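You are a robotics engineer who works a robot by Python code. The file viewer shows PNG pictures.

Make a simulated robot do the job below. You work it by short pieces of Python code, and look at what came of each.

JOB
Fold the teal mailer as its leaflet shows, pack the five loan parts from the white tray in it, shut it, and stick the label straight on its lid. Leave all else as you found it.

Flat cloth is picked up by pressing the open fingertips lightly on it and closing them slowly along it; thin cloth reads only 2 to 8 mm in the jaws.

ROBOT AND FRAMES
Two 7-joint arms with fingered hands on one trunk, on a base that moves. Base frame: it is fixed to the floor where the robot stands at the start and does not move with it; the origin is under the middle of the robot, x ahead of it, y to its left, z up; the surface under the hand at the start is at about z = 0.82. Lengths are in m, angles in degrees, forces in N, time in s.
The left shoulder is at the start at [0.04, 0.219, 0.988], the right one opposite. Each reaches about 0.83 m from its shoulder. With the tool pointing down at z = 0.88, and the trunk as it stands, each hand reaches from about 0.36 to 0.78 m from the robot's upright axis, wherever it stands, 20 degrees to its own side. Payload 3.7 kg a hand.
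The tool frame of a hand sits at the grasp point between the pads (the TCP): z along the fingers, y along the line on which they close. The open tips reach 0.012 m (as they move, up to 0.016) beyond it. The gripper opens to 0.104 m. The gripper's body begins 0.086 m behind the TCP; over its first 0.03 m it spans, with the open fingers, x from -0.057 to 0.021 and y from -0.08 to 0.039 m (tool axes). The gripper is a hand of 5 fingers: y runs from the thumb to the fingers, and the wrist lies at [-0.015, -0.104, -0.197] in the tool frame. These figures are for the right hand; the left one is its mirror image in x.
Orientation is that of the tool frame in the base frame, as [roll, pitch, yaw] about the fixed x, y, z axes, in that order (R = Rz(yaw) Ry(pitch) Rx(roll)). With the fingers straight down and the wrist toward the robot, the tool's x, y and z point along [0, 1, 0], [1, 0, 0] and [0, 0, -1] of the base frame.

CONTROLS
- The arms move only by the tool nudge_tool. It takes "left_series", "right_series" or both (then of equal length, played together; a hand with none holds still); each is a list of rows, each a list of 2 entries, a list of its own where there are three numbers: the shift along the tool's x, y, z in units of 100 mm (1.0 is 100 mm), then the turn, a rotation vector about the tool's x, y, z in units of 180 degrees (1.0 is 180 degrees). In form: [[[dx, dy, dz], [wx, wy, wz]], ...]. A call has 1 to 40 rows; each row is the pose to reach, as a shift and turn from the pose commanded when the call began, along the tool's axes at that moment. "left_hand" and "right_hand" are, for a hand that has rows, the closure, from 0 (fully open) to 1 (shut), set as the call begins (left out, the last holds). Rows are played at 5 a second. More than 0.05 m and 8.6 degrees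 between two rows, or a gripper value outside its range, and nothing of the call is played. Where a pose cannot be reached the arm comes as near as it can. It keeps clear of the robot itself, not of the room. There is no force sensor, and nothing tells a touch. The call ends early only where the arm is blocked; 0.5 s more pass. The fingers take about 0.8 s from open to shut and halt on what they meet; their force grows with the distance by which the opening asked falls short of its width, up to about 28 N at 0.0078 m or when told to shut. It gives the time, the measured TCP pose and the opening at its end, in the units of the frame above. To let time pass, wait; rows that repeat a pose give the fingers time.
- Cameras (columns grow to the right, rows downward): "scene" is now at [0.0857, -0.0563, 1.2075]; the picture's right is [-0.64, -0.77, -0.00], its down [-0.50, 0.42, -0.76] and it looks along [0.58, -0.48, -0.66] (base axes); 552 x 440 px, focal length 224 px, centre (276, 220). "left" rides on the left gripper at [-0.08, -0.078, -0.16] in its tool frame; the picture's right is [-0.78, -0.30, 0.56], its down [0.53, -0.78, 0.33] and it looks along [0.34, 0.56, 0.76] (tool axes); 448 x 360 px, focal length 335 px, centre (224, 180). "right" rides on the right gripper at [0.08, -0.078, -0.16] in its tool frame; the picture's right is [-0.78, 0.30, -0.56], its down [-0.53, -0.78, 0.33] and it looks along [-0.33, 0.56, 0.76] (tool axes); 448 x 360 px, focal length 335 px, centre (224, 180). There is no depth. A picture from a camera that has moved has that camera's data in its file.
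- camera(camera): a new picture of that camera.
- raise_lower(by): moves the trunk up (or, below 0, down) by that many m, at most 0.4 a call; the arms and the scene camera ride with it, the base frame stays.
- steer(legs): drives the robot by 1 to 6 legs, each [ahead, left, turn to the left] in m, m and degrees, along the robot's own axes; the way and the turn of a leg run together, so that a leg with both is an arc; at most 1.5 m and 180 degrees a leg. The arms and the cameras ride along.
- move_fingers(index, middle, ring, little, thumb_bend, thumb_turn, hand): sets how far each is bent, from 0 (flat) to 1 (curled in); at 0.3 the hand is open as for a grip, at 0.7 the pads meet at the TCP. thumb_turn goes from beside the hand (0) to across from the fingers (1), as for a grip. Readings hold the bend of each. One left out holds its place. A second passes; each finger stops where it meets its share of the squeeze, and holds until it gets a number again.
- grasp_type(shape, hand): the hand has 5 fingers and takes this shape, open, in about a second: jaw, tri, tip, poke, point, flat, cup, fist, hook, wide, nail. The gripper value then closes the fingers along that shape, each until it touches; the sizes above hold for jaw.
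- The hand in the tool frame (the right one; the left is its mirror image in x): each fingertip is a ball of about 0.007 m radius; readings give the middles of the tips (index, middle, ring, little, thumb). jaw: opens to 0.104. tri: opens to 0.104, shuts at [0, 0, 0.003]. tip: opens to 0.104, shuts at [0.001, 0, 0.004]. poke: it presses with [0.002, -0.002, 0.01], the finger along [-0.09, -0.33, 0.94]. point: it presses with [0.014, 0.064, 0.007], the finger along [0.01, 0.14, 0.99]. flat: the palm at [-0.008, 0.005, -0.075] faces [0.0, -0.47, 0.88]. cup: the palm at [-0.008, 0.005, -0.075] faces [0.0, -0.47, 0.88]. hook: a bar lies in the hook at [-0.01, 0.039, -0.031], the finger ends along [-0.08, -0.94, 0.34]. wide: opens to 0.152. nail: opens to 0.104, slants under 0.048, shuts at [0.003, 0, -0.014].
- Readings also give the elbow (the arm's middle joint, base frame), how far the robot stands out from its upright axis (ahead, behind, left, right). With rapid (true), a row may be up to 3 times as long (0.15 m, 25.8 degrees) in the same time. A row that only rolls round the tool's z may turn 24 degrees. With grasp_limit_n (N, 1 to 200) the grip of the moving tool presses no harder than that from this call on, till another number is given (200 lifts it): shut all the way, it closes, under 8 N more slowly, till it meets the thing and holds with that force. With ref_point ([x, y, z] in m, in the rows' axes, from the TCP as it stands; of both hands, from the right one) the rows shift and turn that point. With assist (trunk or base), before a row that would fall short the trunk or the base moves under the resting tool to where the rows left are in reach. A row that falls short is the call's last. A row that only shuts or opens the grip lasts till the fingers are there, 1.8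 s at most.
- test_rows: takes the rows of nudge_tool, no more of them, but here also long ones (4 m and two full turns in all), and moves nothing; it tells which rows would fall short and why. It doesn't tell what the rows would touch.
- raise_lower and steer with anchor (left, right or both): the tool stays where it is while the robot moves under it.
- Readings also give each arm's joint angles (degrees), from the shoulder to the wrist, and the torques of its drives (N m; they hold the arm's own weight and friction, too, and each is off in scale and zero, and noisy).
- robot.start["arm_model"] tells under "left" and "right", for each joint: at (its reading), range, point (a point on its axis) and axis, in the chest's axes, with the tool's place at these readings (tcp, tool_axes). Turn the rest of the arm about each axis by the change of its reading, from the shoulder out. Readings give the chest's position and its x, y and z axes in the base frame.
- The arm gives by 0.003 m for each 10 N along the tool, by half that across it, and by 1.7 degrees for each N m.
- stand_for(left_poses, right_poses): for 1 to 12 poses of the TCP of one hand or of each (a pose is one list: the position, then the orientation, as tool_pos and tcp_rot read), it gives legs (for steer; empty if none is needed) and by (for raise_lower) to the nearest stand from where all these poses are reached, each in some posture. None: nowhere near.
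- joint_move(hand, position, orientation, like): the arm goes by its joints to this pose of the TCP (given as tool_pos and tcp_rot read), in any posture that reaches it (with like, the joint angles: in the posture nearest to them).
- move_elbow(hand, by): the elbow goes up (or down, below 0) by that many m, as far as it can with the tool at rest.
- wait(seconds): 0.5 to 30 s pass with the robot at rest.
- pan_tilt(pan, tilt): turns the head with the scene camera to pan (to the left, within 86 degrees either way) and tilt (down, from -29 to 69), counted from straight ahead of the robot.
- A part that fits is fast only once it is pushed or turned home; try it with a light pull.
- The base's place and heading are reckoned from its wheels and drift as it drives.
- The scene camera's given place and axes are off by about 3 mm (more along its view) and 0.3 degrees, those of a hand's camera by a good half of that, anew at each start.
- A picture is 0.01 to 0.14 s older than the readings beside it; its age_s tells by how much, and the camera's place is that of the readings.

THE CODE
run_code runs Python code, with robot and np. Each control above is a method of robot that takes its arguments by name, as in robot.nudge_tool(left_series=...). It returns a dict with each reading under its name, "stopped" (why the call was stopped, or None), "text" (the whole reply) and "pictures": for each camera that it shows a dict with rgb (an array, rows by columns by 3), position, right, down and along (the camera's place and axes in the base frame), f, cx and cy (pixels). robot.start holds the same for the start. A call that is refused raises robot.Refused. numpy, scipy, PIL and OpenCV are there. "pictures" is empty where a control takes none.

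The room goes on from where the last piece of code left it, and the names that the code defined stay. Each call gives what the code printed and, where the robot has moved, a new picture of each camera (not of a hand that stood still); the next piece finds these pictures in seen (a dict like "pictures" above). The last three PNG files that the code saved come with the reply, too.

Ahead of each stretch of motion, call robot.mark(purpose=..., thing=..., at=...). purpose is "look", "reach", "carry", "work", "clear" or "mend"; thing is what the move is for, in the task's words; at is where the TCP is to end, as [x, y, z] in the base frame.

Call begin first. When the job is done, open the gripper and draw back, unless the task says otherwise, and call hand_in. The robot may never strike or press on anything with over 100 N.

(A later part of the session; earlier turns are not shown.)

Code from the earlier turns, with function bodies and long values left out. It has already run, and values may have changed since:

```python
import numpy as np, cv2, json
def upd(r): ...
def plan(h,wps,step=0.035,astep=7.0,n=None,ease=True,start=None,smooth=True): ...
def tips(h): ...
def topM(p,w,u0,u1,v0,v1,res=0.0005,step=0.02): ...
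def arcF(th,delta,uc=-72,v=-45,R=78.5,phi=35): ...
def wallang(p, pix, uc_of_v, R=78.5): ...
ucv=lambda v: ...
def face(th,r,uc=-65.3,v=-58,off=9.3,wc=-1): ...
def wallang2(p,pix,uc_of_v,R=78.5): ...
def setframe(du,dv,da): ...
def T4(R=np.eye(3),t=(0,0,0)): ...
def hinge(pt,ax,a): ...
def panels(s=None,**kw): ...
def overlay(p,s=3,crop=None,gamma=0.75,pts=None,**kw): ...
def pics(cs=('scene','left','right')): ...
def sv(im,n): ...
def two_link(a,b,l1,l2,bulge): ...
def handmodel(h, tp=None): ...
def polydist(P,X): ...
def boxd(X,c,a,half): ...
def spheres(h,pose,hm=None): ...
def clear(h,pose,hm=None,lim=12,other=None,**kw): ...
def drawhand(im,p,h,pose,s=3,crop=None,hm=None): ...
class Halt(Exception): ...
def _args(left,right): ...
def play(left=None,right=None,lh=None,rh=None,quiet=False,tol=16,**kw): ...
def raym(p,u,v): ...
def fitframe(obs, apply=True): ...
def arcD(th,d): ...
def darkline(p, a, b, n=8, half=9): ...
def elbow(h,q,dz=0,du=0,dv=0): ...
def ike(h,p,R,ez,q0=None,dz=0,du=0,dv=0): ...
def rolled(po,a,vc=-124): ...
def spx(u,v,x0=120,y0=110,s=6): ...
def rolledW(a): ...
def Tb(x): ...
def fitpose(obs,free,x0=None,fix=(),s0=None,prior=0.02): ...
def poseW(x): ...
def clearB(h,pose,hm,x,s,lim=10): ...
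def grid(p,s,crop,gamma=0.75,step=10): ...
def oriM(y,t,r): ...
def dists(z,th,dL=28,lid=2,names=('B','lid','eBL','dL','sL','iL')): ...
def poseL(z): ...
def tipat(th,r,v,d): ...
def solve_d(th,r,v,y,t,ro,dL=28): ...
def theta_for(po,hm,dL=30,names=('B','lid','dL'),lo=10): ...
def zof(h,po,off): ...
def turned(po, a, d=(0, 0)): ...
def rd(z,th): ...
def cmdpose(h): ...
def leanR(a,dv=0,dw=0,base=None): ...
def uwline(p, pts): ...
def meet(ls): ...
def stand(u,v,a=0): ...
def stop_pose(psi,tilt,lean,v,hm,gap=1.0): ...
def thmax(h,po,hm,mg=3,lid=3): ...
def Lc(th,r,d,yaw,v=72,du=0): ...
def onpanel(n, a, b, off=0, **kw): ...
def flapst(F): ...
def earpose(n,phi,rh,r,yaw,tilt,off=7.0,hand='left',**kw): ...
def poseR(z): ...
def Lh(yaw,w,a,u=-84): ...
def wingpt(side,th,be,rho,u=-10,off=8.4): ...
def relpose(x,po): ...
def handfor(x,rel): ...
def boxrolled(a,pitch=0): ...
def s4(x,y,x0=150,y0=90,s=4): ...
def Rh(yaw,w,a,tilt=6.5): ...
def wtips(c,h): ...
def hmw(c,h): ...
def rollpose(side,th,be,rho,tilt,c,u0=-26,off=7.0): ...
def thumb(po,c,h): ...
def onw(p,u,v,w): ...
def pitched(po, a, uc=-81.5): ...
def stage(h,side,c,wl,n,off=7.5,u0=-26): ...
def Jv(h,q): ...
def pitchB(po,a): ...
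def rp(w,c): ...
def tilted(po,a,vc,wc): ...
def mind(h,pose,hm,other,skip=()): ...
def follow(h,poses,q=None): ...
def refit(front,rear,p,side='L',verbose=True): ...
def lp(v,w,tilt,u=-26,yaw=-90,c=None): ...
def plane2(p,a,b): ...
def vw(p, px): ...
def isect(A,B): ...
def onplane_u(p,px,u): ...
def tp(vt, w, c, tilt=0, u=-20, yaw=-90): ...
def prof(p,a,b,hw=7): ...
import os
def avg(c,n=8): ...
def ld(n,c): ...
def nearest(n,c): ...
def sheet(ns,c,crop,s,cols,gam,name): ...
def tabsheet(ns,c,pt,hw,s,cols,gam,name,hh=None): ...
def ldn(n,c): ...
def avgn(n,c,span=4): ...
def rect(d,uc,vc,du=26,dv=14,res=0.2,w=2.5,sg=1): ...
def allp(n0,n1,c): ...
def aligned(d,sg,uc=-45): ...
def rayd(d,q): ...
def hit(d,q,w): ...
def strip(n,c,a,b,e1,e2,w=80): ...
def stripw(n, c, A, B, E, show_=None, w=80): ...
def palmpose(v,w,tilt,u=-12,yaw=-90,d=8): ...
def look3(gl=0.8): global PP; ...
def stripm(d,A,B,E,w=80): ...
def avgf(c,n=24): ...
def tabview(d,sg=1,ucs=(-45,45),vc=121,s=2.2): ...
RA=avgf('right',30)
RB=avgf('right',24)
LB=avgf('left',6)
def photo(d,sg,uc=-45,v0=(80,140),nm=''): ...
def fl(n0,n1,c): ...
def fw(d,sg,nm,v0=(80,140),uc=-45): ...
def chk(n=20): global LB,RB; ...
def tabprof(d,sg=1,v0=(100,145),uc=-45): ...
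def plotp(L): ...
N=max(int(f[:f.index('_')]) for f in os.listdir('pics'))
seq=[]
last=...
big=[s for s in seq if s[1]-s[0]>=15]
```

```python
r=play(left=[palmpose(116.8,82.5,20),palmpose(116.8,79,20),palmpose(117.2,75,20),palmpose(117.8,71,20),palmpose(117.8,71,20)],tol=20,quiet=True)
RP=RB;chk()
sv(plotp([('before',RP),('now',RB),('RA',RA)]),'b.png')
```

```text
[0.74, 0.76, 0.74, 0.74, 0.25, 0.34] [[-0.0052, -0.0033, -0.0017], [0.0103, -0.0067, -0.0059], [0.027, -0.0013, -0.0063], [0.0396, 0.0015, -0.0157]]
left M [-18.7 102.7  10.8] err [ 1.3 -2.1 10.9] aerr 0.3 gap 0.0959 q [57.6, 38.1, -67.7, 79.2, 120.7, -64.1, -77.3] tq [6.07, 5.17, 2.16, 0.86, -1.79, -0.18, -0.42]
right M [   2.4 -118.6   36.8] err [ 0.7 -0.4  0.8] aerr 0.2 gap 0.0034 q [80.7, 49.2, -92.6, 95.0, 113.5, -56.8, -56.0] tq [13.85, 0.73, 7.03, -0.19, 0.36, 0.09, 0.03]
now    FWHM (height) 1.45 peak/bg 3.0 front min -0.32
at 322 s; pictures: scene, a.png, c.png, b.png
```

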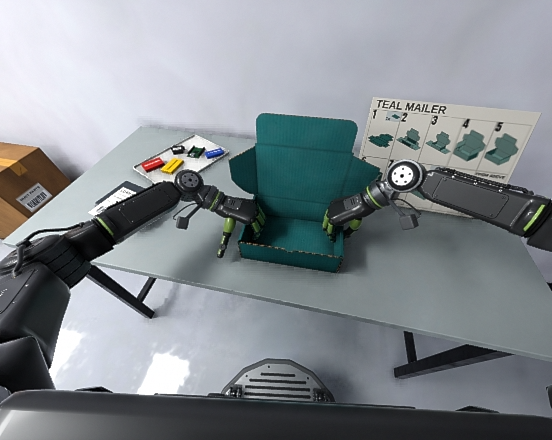

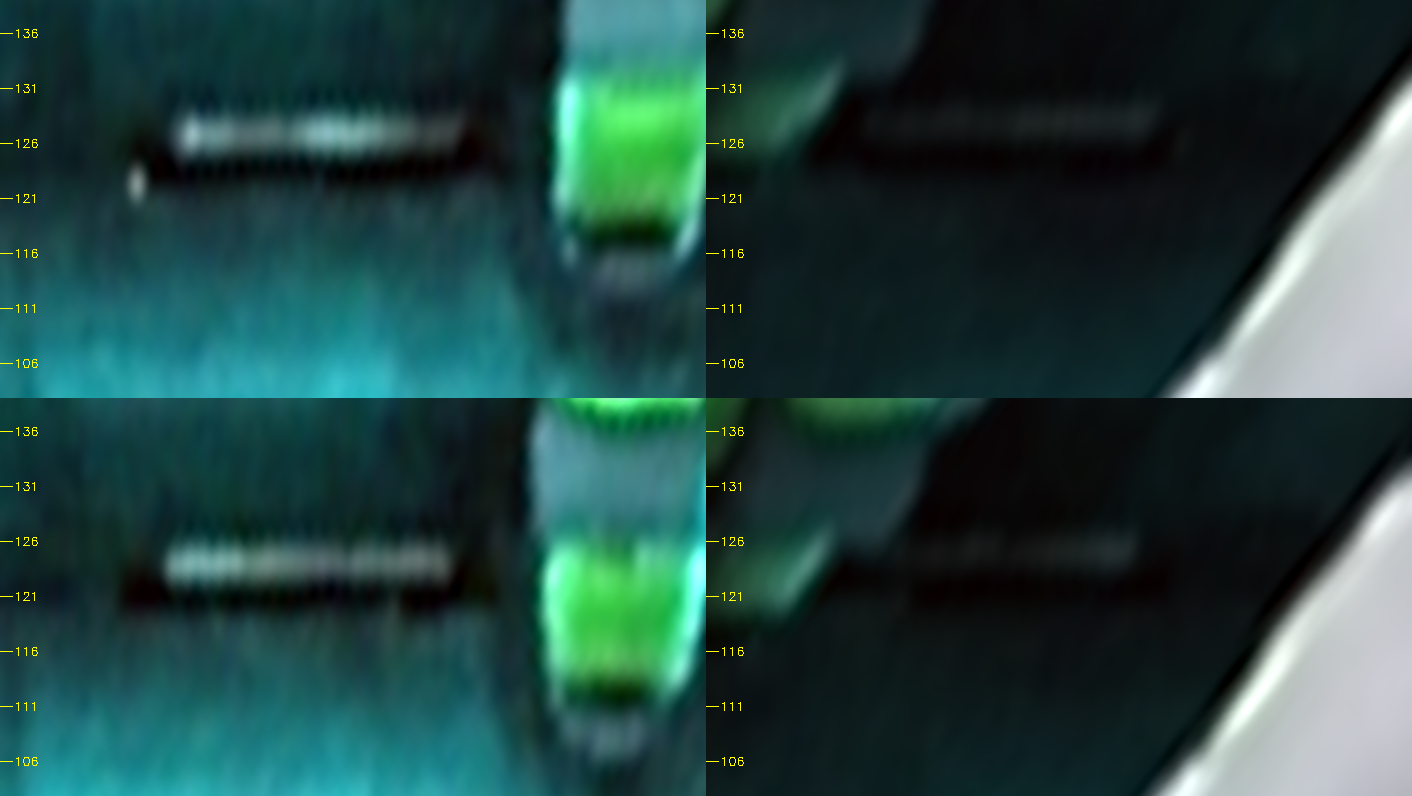

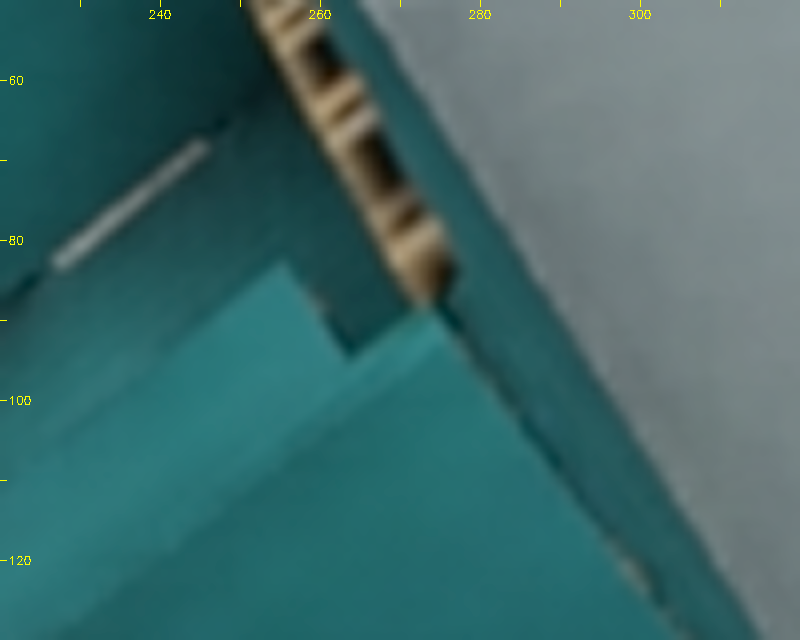

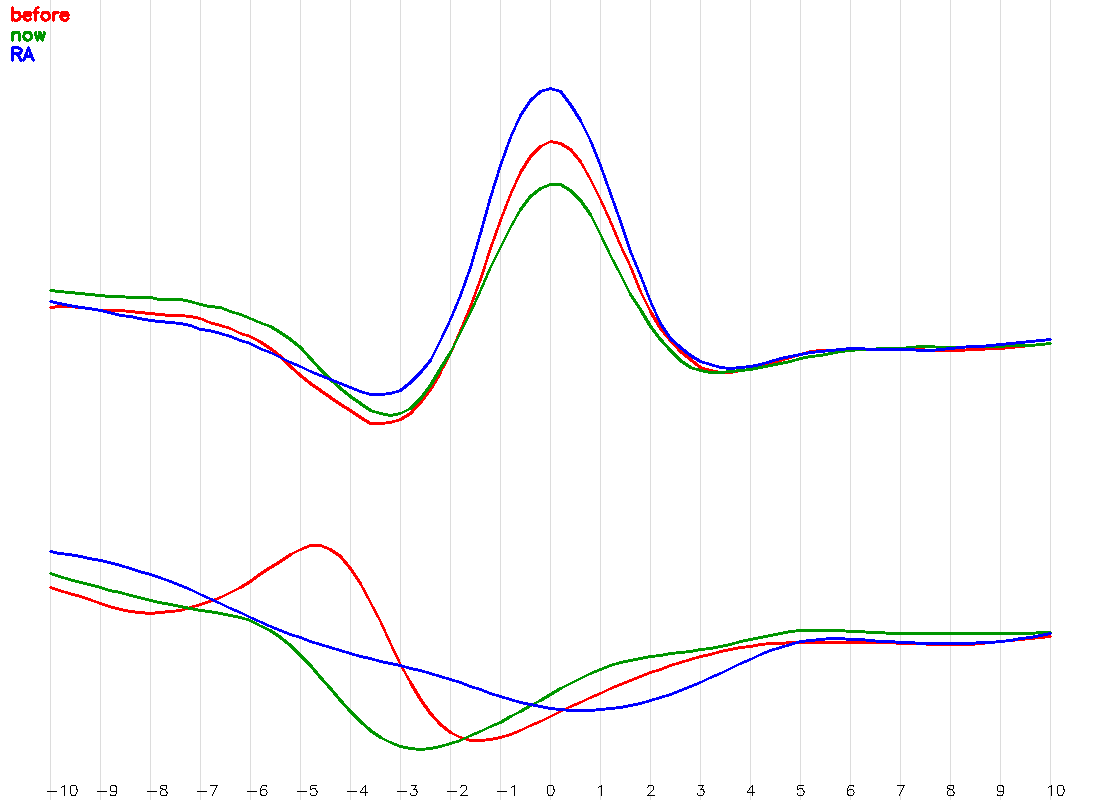

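```python
upd(robot.move_fingers(hand='left',index=0.69,middle=0.69,ring=0.69,little=0.68))
R1=avgf('right',16)
r=play(left=[palmpose(117.3,76,20),palmpose(116.8,81,20),palmpose(116.8,85,20),palmpose(116.8,87,20)],tol=20,quiet=True)
RB=R1;chk();print(tips('left').round(1))
```

```text
[0.7, 0.67, 0.69, 0.68, 0.16, 0.32] [[-0.0071, 0.0062, 0.0036], [0.0148, 0.0082, 0.0064], [0.0278, 0.0085, -0.0004], [0.0433, 0.0116, -0.0116]]
left M [-19.7 104.   15.9] err [ 0.3  0.3 -0. ] aerr 0.2 gap 0.1013 q [58.2, 38.7, -67.5, 80.9, 120.2, -64.2, -75.5] tq [12.33, 3.51, 7.3, 3.63, 0.84, 0.1, -0.16]
right M [   1.9 -117.9   35.8] err [ 0.3  0.3 -0.2] aerr 0.3 gap 0.0037 q [80.8, 49.4, -92.6, 95.3, 113.4, -56.7, -55.8] tq [14.04, 1.16, 7.36, 0.15, 0.35, 0.47, 0.03]
now    FWHM (height) 1.63 peak/bg 4.2 front min -0.18
[[ -26.8   97.    14.7]
 [  -4.9   94.1   12.7]
 [   8.1   96.2   19.2]
 [  23.6   97.2   30.7]
 [-111.1  172.    40.4]]
at 325 s; pictures: scene, left, a.png, b.png, c.png
```

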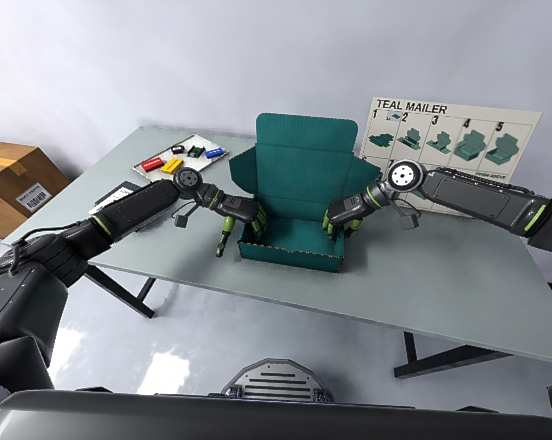

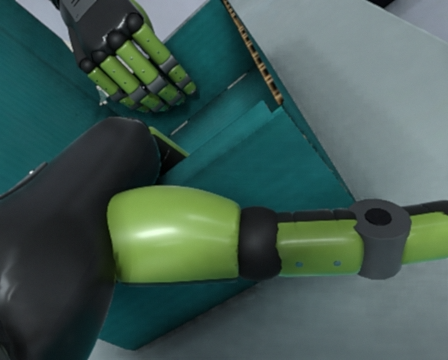

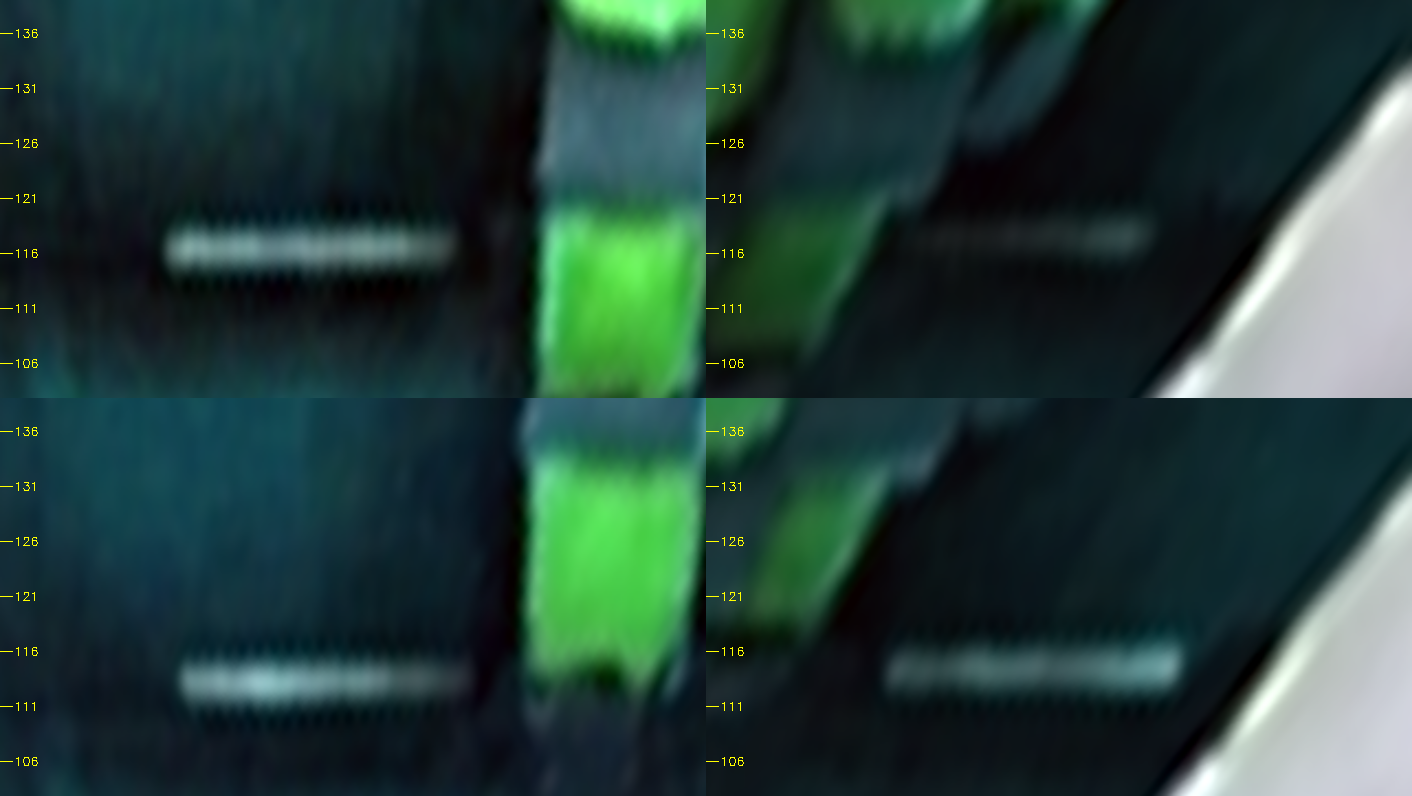

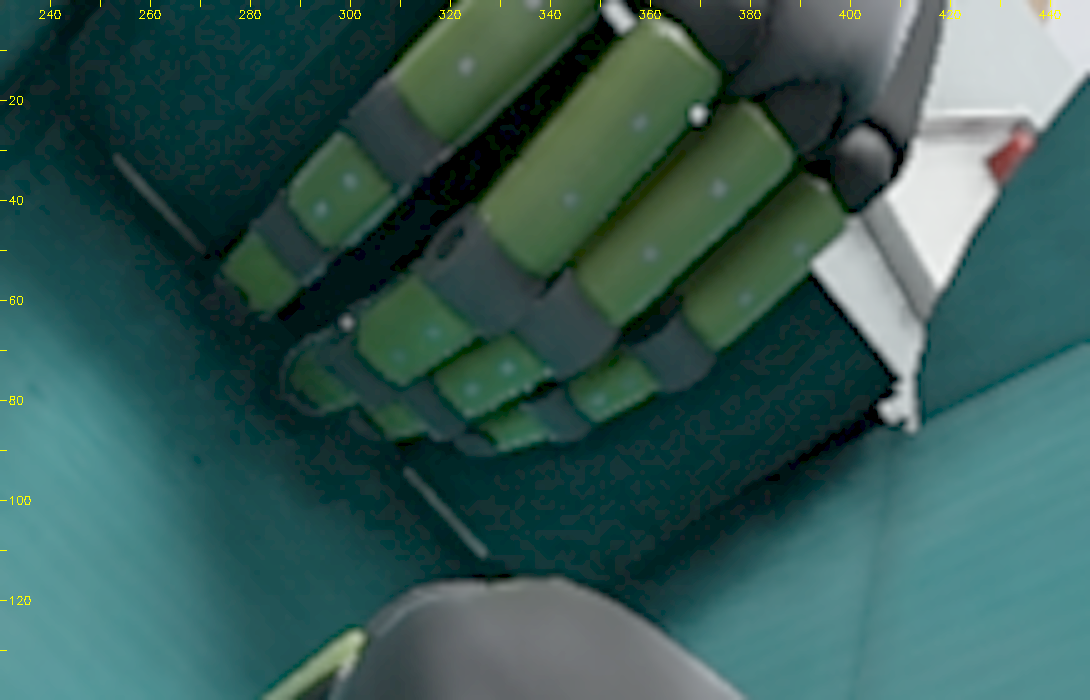

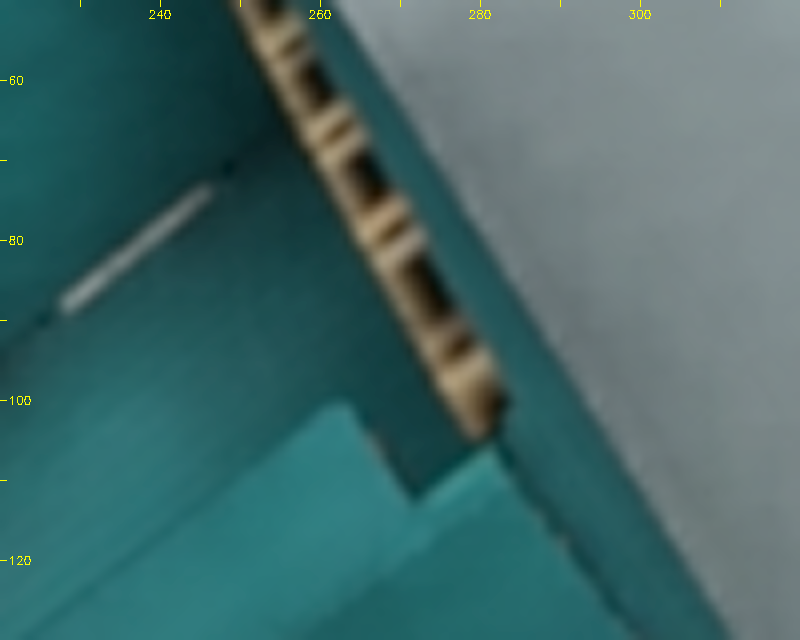

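```python
upd(robot.move_fingers(hand='left',index=0.62,middle=0.62,ring=0.62,little=0.6))
chk(12);print(tips('left').round(1))
```

```text
[0.62, 0.63, 0.62, 0.6, 0.15, 0.32] [[-0.0086, 0.0168, 0.0041], [0.0122, 0.0166, 0.0045], [0.0271, 0.0176, 0.0005], [0.0431, 0.0236, -0.0126]]
left M [-19.8 104.2  15.8] err [ 0.2  0.5 -0.1] aerr 0.2 gap 0.1067 q [58.1, 38.7, -67.5, 80.9, 120.2, -64.3, -75.5] tq [12.1, 2.74, 7.36, 3.67, 0.82, 0.22, -0.12]
right M [   1.9 -117.9   35.8] err [ 0.3  0.3 -0.2] aerr 0.3 gap 0.0037 q [80.8, 49.4, -92.6, 95.3, 113.4, -56.7, -55.8] tq [14.36, 0.56, 7.31, 0.23, 0.34, 0.48, 0.04]
now    FWHM (height) 1.75 peak/bg 4.3 front min -0.19
[[ -28.4   87.    17.8]
 [  -7.6   87.1   17.3]
 [   7.3   87.6   21.4]
 [  23.4   86.5   35.7]
 [-111.2  172.2   40.3]]
at 326 s; pictures: scene, left, a.png, b.png, c.png
```

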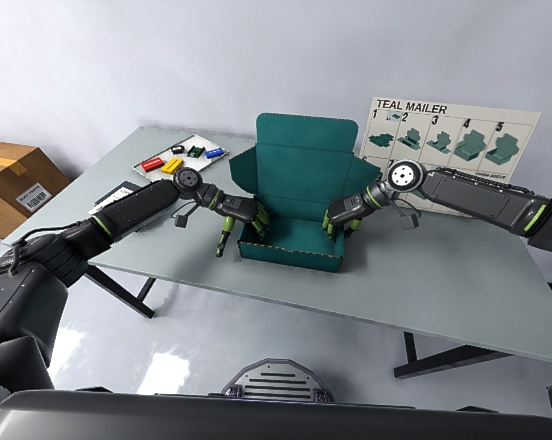

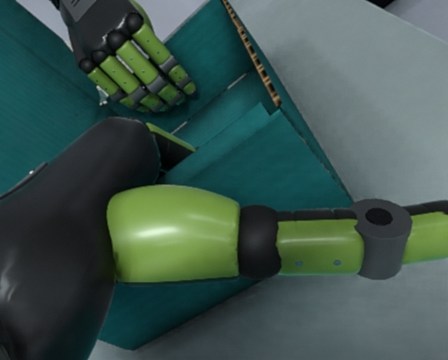

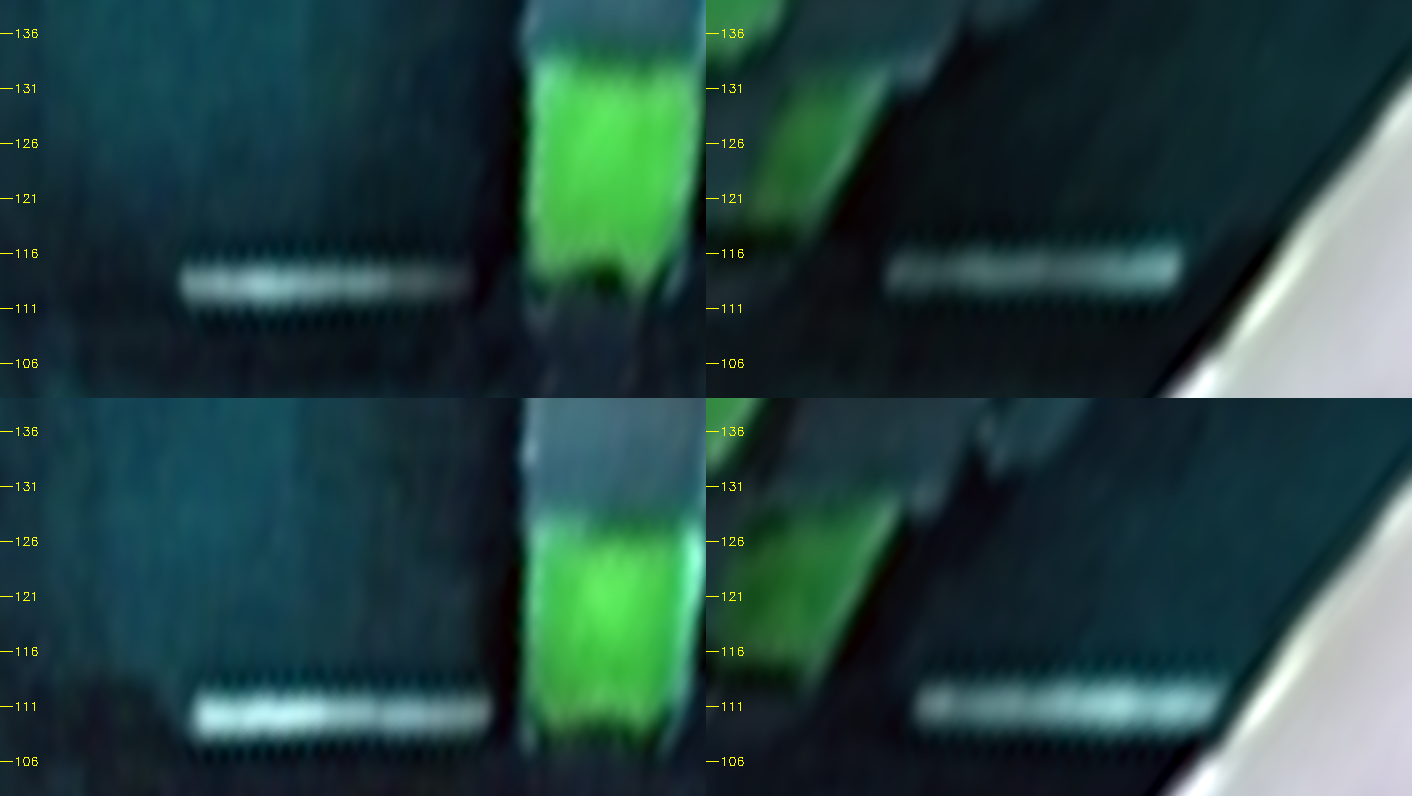

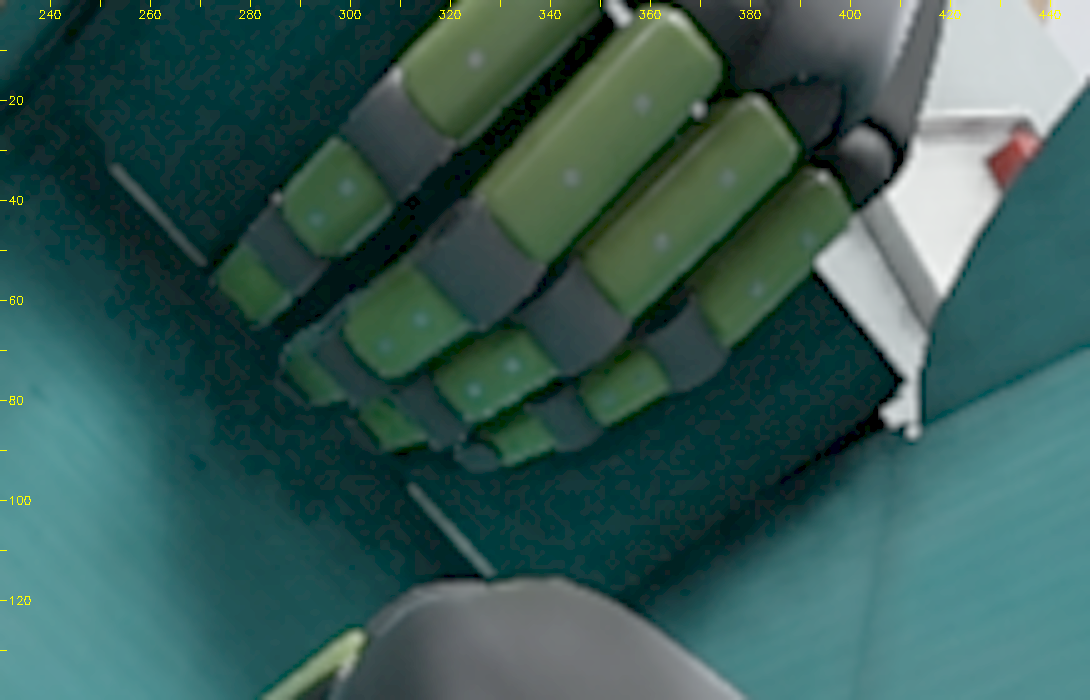

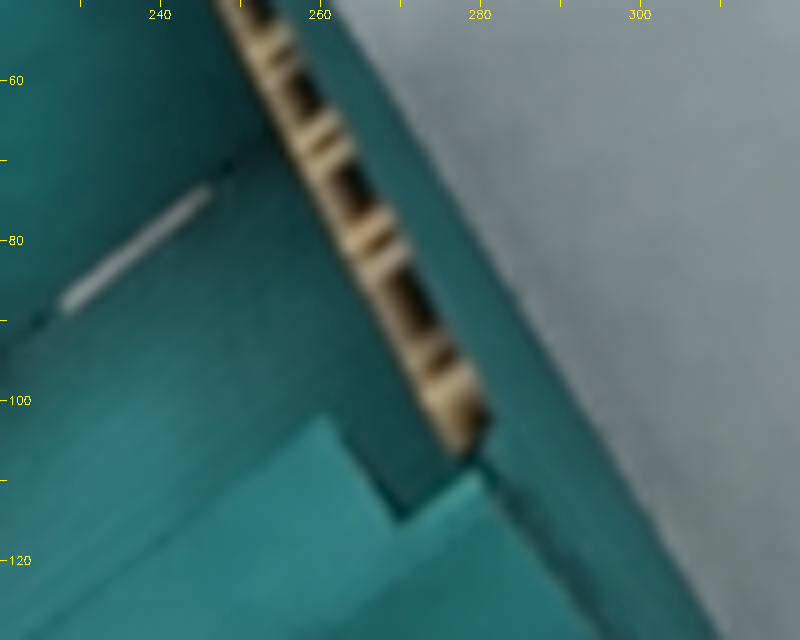

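```python
upd(robot.move_fingers(hand='left',index=0.35,middle=0.35,ring=0.66,little=0.68))
r=play(left=plan('left',[palmpose(118,77,20)],step=0.004),tol=20,quiet=True)
chk(12);print(tips('left').round(1))
```

```text
[0.35, 0.35, 0.66, 0.67, 0.15, 0.31] [[-0.0055, 0.0516, 0.0042], [0.0121, 0.0525, 0.003], [0.0268, 0.0129, -0.0001], [0.0417, 0.0132, -0.0106]]
left M [-20.  104.2   9.1] err [ 0.  -0.7  3.2] aerr 0.2 gap 0.1323 q [57.4, 38.4, -67.4, 79.9, 120.0, -64.3, -76.7] tq [10.66, 3.99, 5.5, 2.94, 0.06, 0.07, -0.05]
right M [   1.8 -117.9   35.8] err [ 0.2  0.3 -0.2] aerr 0.3 gap 0.004 q [80.8, 49.4, -92.6, 95.3, 113.3, -56.7, -55.8] tq [13.7, 0.51, 7.19, -0.05, 0.42, 0.22, 0.02]
now    FWHM (height) 1.66 peak/bg 3.9 front min -0.21
[[ -25.4   54.3   22.8]
 [  -7.8   53.9   24.3]
 [   6.8   92.2   13.7]
 [  21.7   95.5   23.6]
 [-111.6  171.9   33.5]]
at 328 s; pictures: scene, left, a.png, b.png, c.png
```

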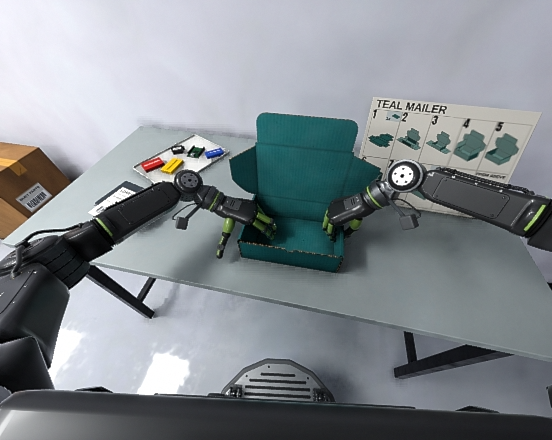

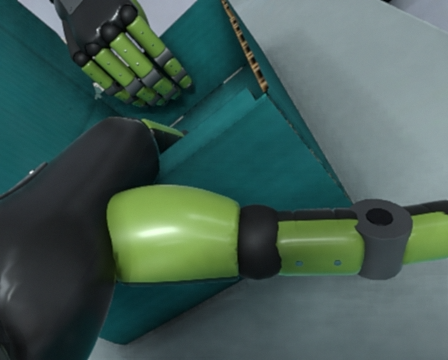

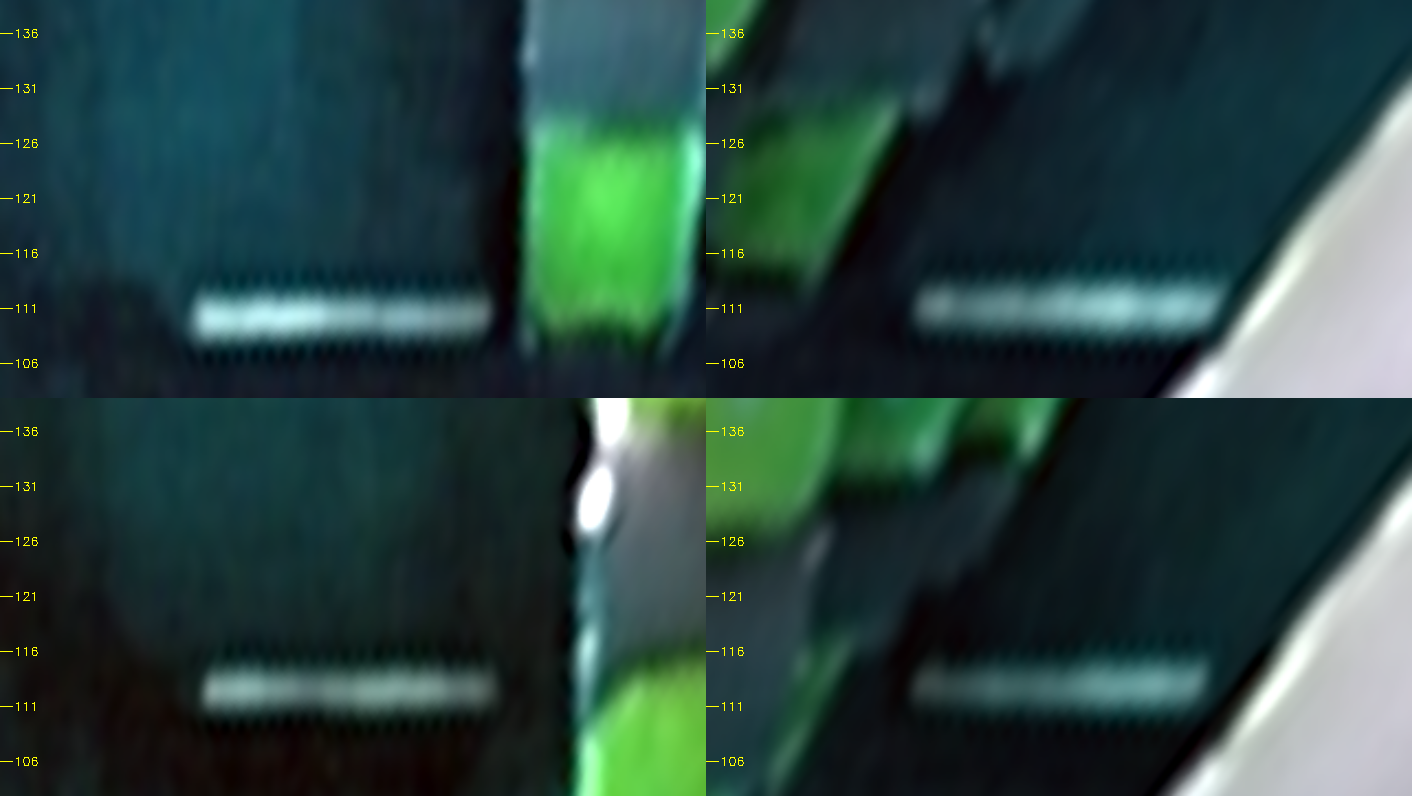

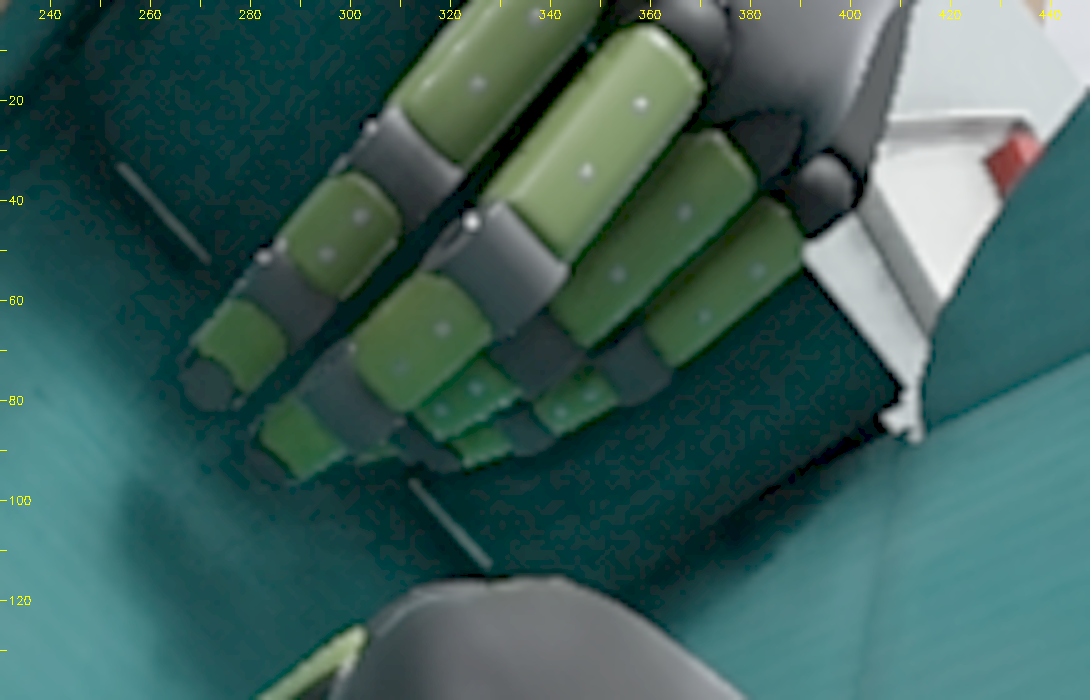

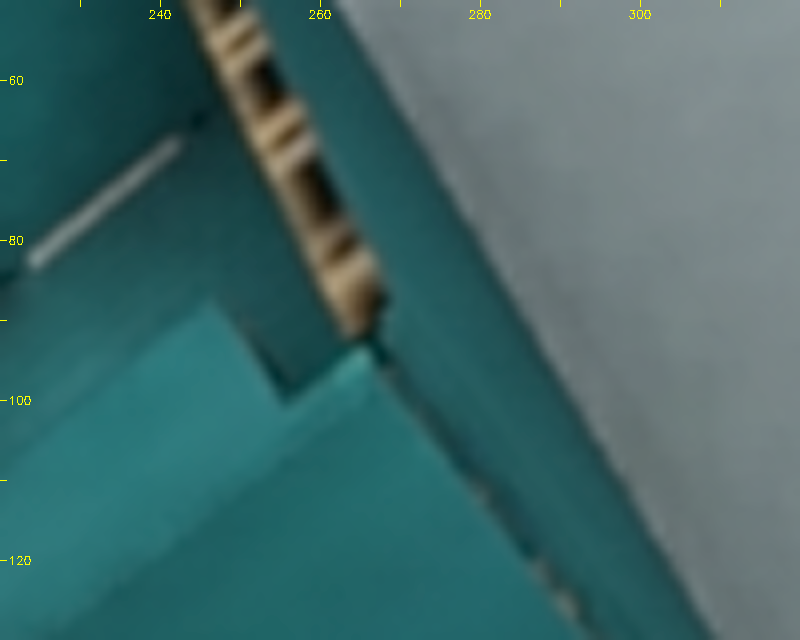

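```python
sv(stripm(LB,(256,100.5),(246.5,87.5),(221,106)),'d.png')
r=play(left=plan('left',[palmpose(118.6,69,20)],step=0.004),tol=20,quiet=True)
chk(12);print(tips('left').round(1))
```

```text
el 26.4 app 5.30 tilt 28 A [-83.7 125.   80. ]
[0.35, 0.35, 0.66, 0.67, 0.15, 0.31] [[-0.0055, 0.0516, 0.0042], [0.0121, 0.0525, 0.003], [0.0268, 0.0129, -0.0001], [0.0421, 0.0127, -0.012]]
left M [-18.1 104.2   7.6] err [ 1.9 -1.4  9.7] aerr 0.9 gap 0.1323 q [57.2, 38.2, -67.3, 79.6, 119.5, -63.9, -77.2] tq [6.62, 5.45, 2.2, 0.78, -1.3, -0.33, -0.05]
right M [   1.6 -118.    36.1] err [-0.   0.2  0.1] aerr 0.3 gap 0.004 q [80.7, 49.2, -92.6, 95.0, 113.4, -56.7, -55.9] tq [13.44, 0.85, 6.71, -0.05, 0.32, -0.01, 0.05]
now    FWHM (height) 1.75 peak/bg 4.5 front min -0.19
[[ -23.6   54.2   21. ]
 [  -6.    53.8   22.7]
 [   8.7   92.2   12.4]
 [  23.8   96.5   23.8]
 [-110.1  171.7   31.1]]
at 329 s; pictures: scene, a.png, b.png, c.png
```

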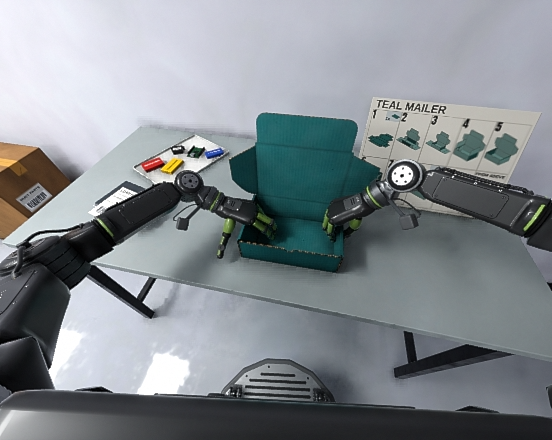

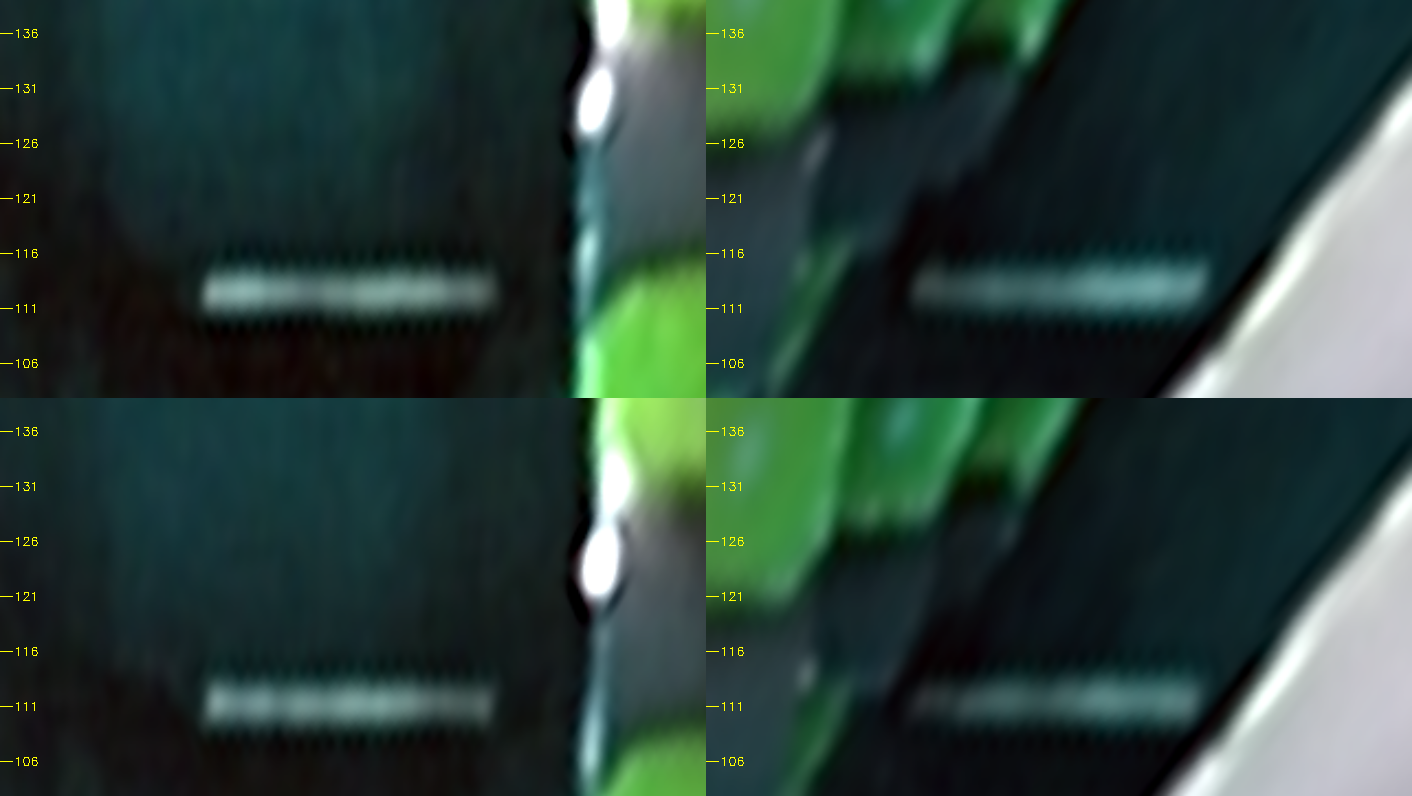

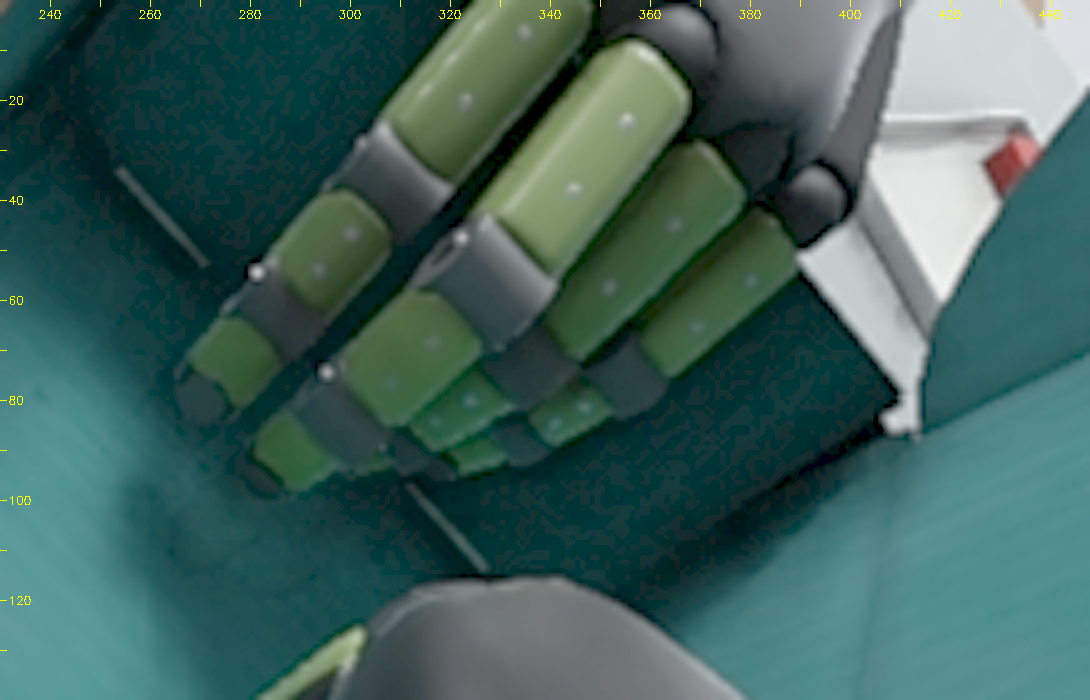

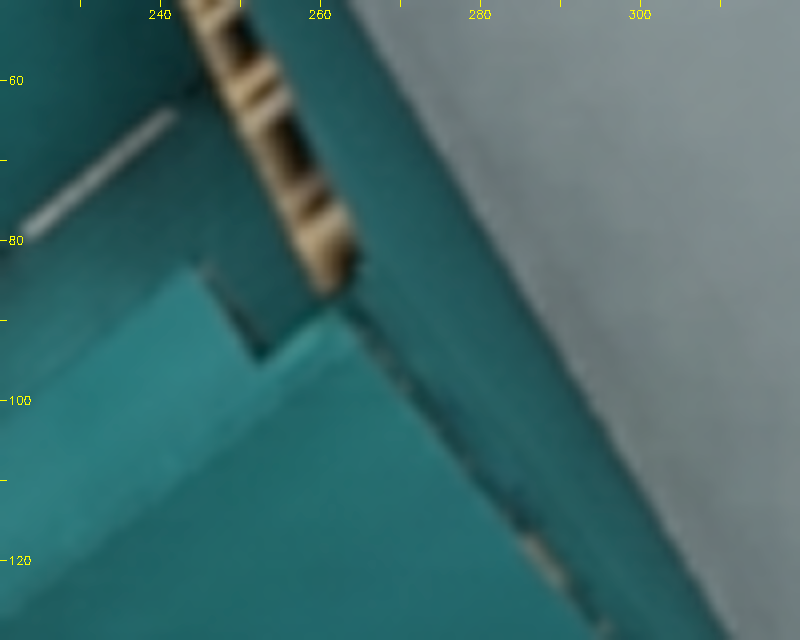

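```python
sv(stripm(LB,(252.7,95.3),(244,83),(221,99)),'d.png')
upd(robot.move_fingers(hand='left',ring=0.765,little=0.77))
chk(20);print(tips('left').round(1))
```

```text
el 26.2 app 4.60 tilt 19 A [-83.1 123.5  80. ]
[0.35, 0.35, 0.77, 0.77, 0.22, 0.34] [[-0.0055, 0.0516, 0.0042], [0.0121, 0.0525, 0.003], [0.0259, -0.006, -0.0138], [0.0372, -0.0043, -0.0227]]
left M [-18.1 102.6   6.9] err [ 1.9 -3.   9. ] aerr 0.9 gap 0.1325 q [57.1, 38.0, -67.3, 79.5, 119.5, -64.0, -77.5] tq [7.65, 6.39, 3.06, -0.28, -1.28, -0.5, 0.09]
right M [   1.4 -118.    35.9] err [-0.2  0.2 -0.1] aerr 0.3 gap 0.0041 q [80.7, 49.2, -92.6, 95.1, 113.4, -56.8, -55.9] tq [14.17, 1.82, 6.75, -0.02, 0.18, 0.04, 0.06]
now    FWHM (height) 1.45 peak/bg 2.8 front min -0.24
[[ -24.1   52.7   20.4]
 [  -6.6   52.1   22.1]
 [   7.7  112.8   18.2]
 [  18.9  114.1   27.3]
 [-109.1  172.3   30.3]]
at 331 s; pictures: scene, a.png, b.png, c.png
```

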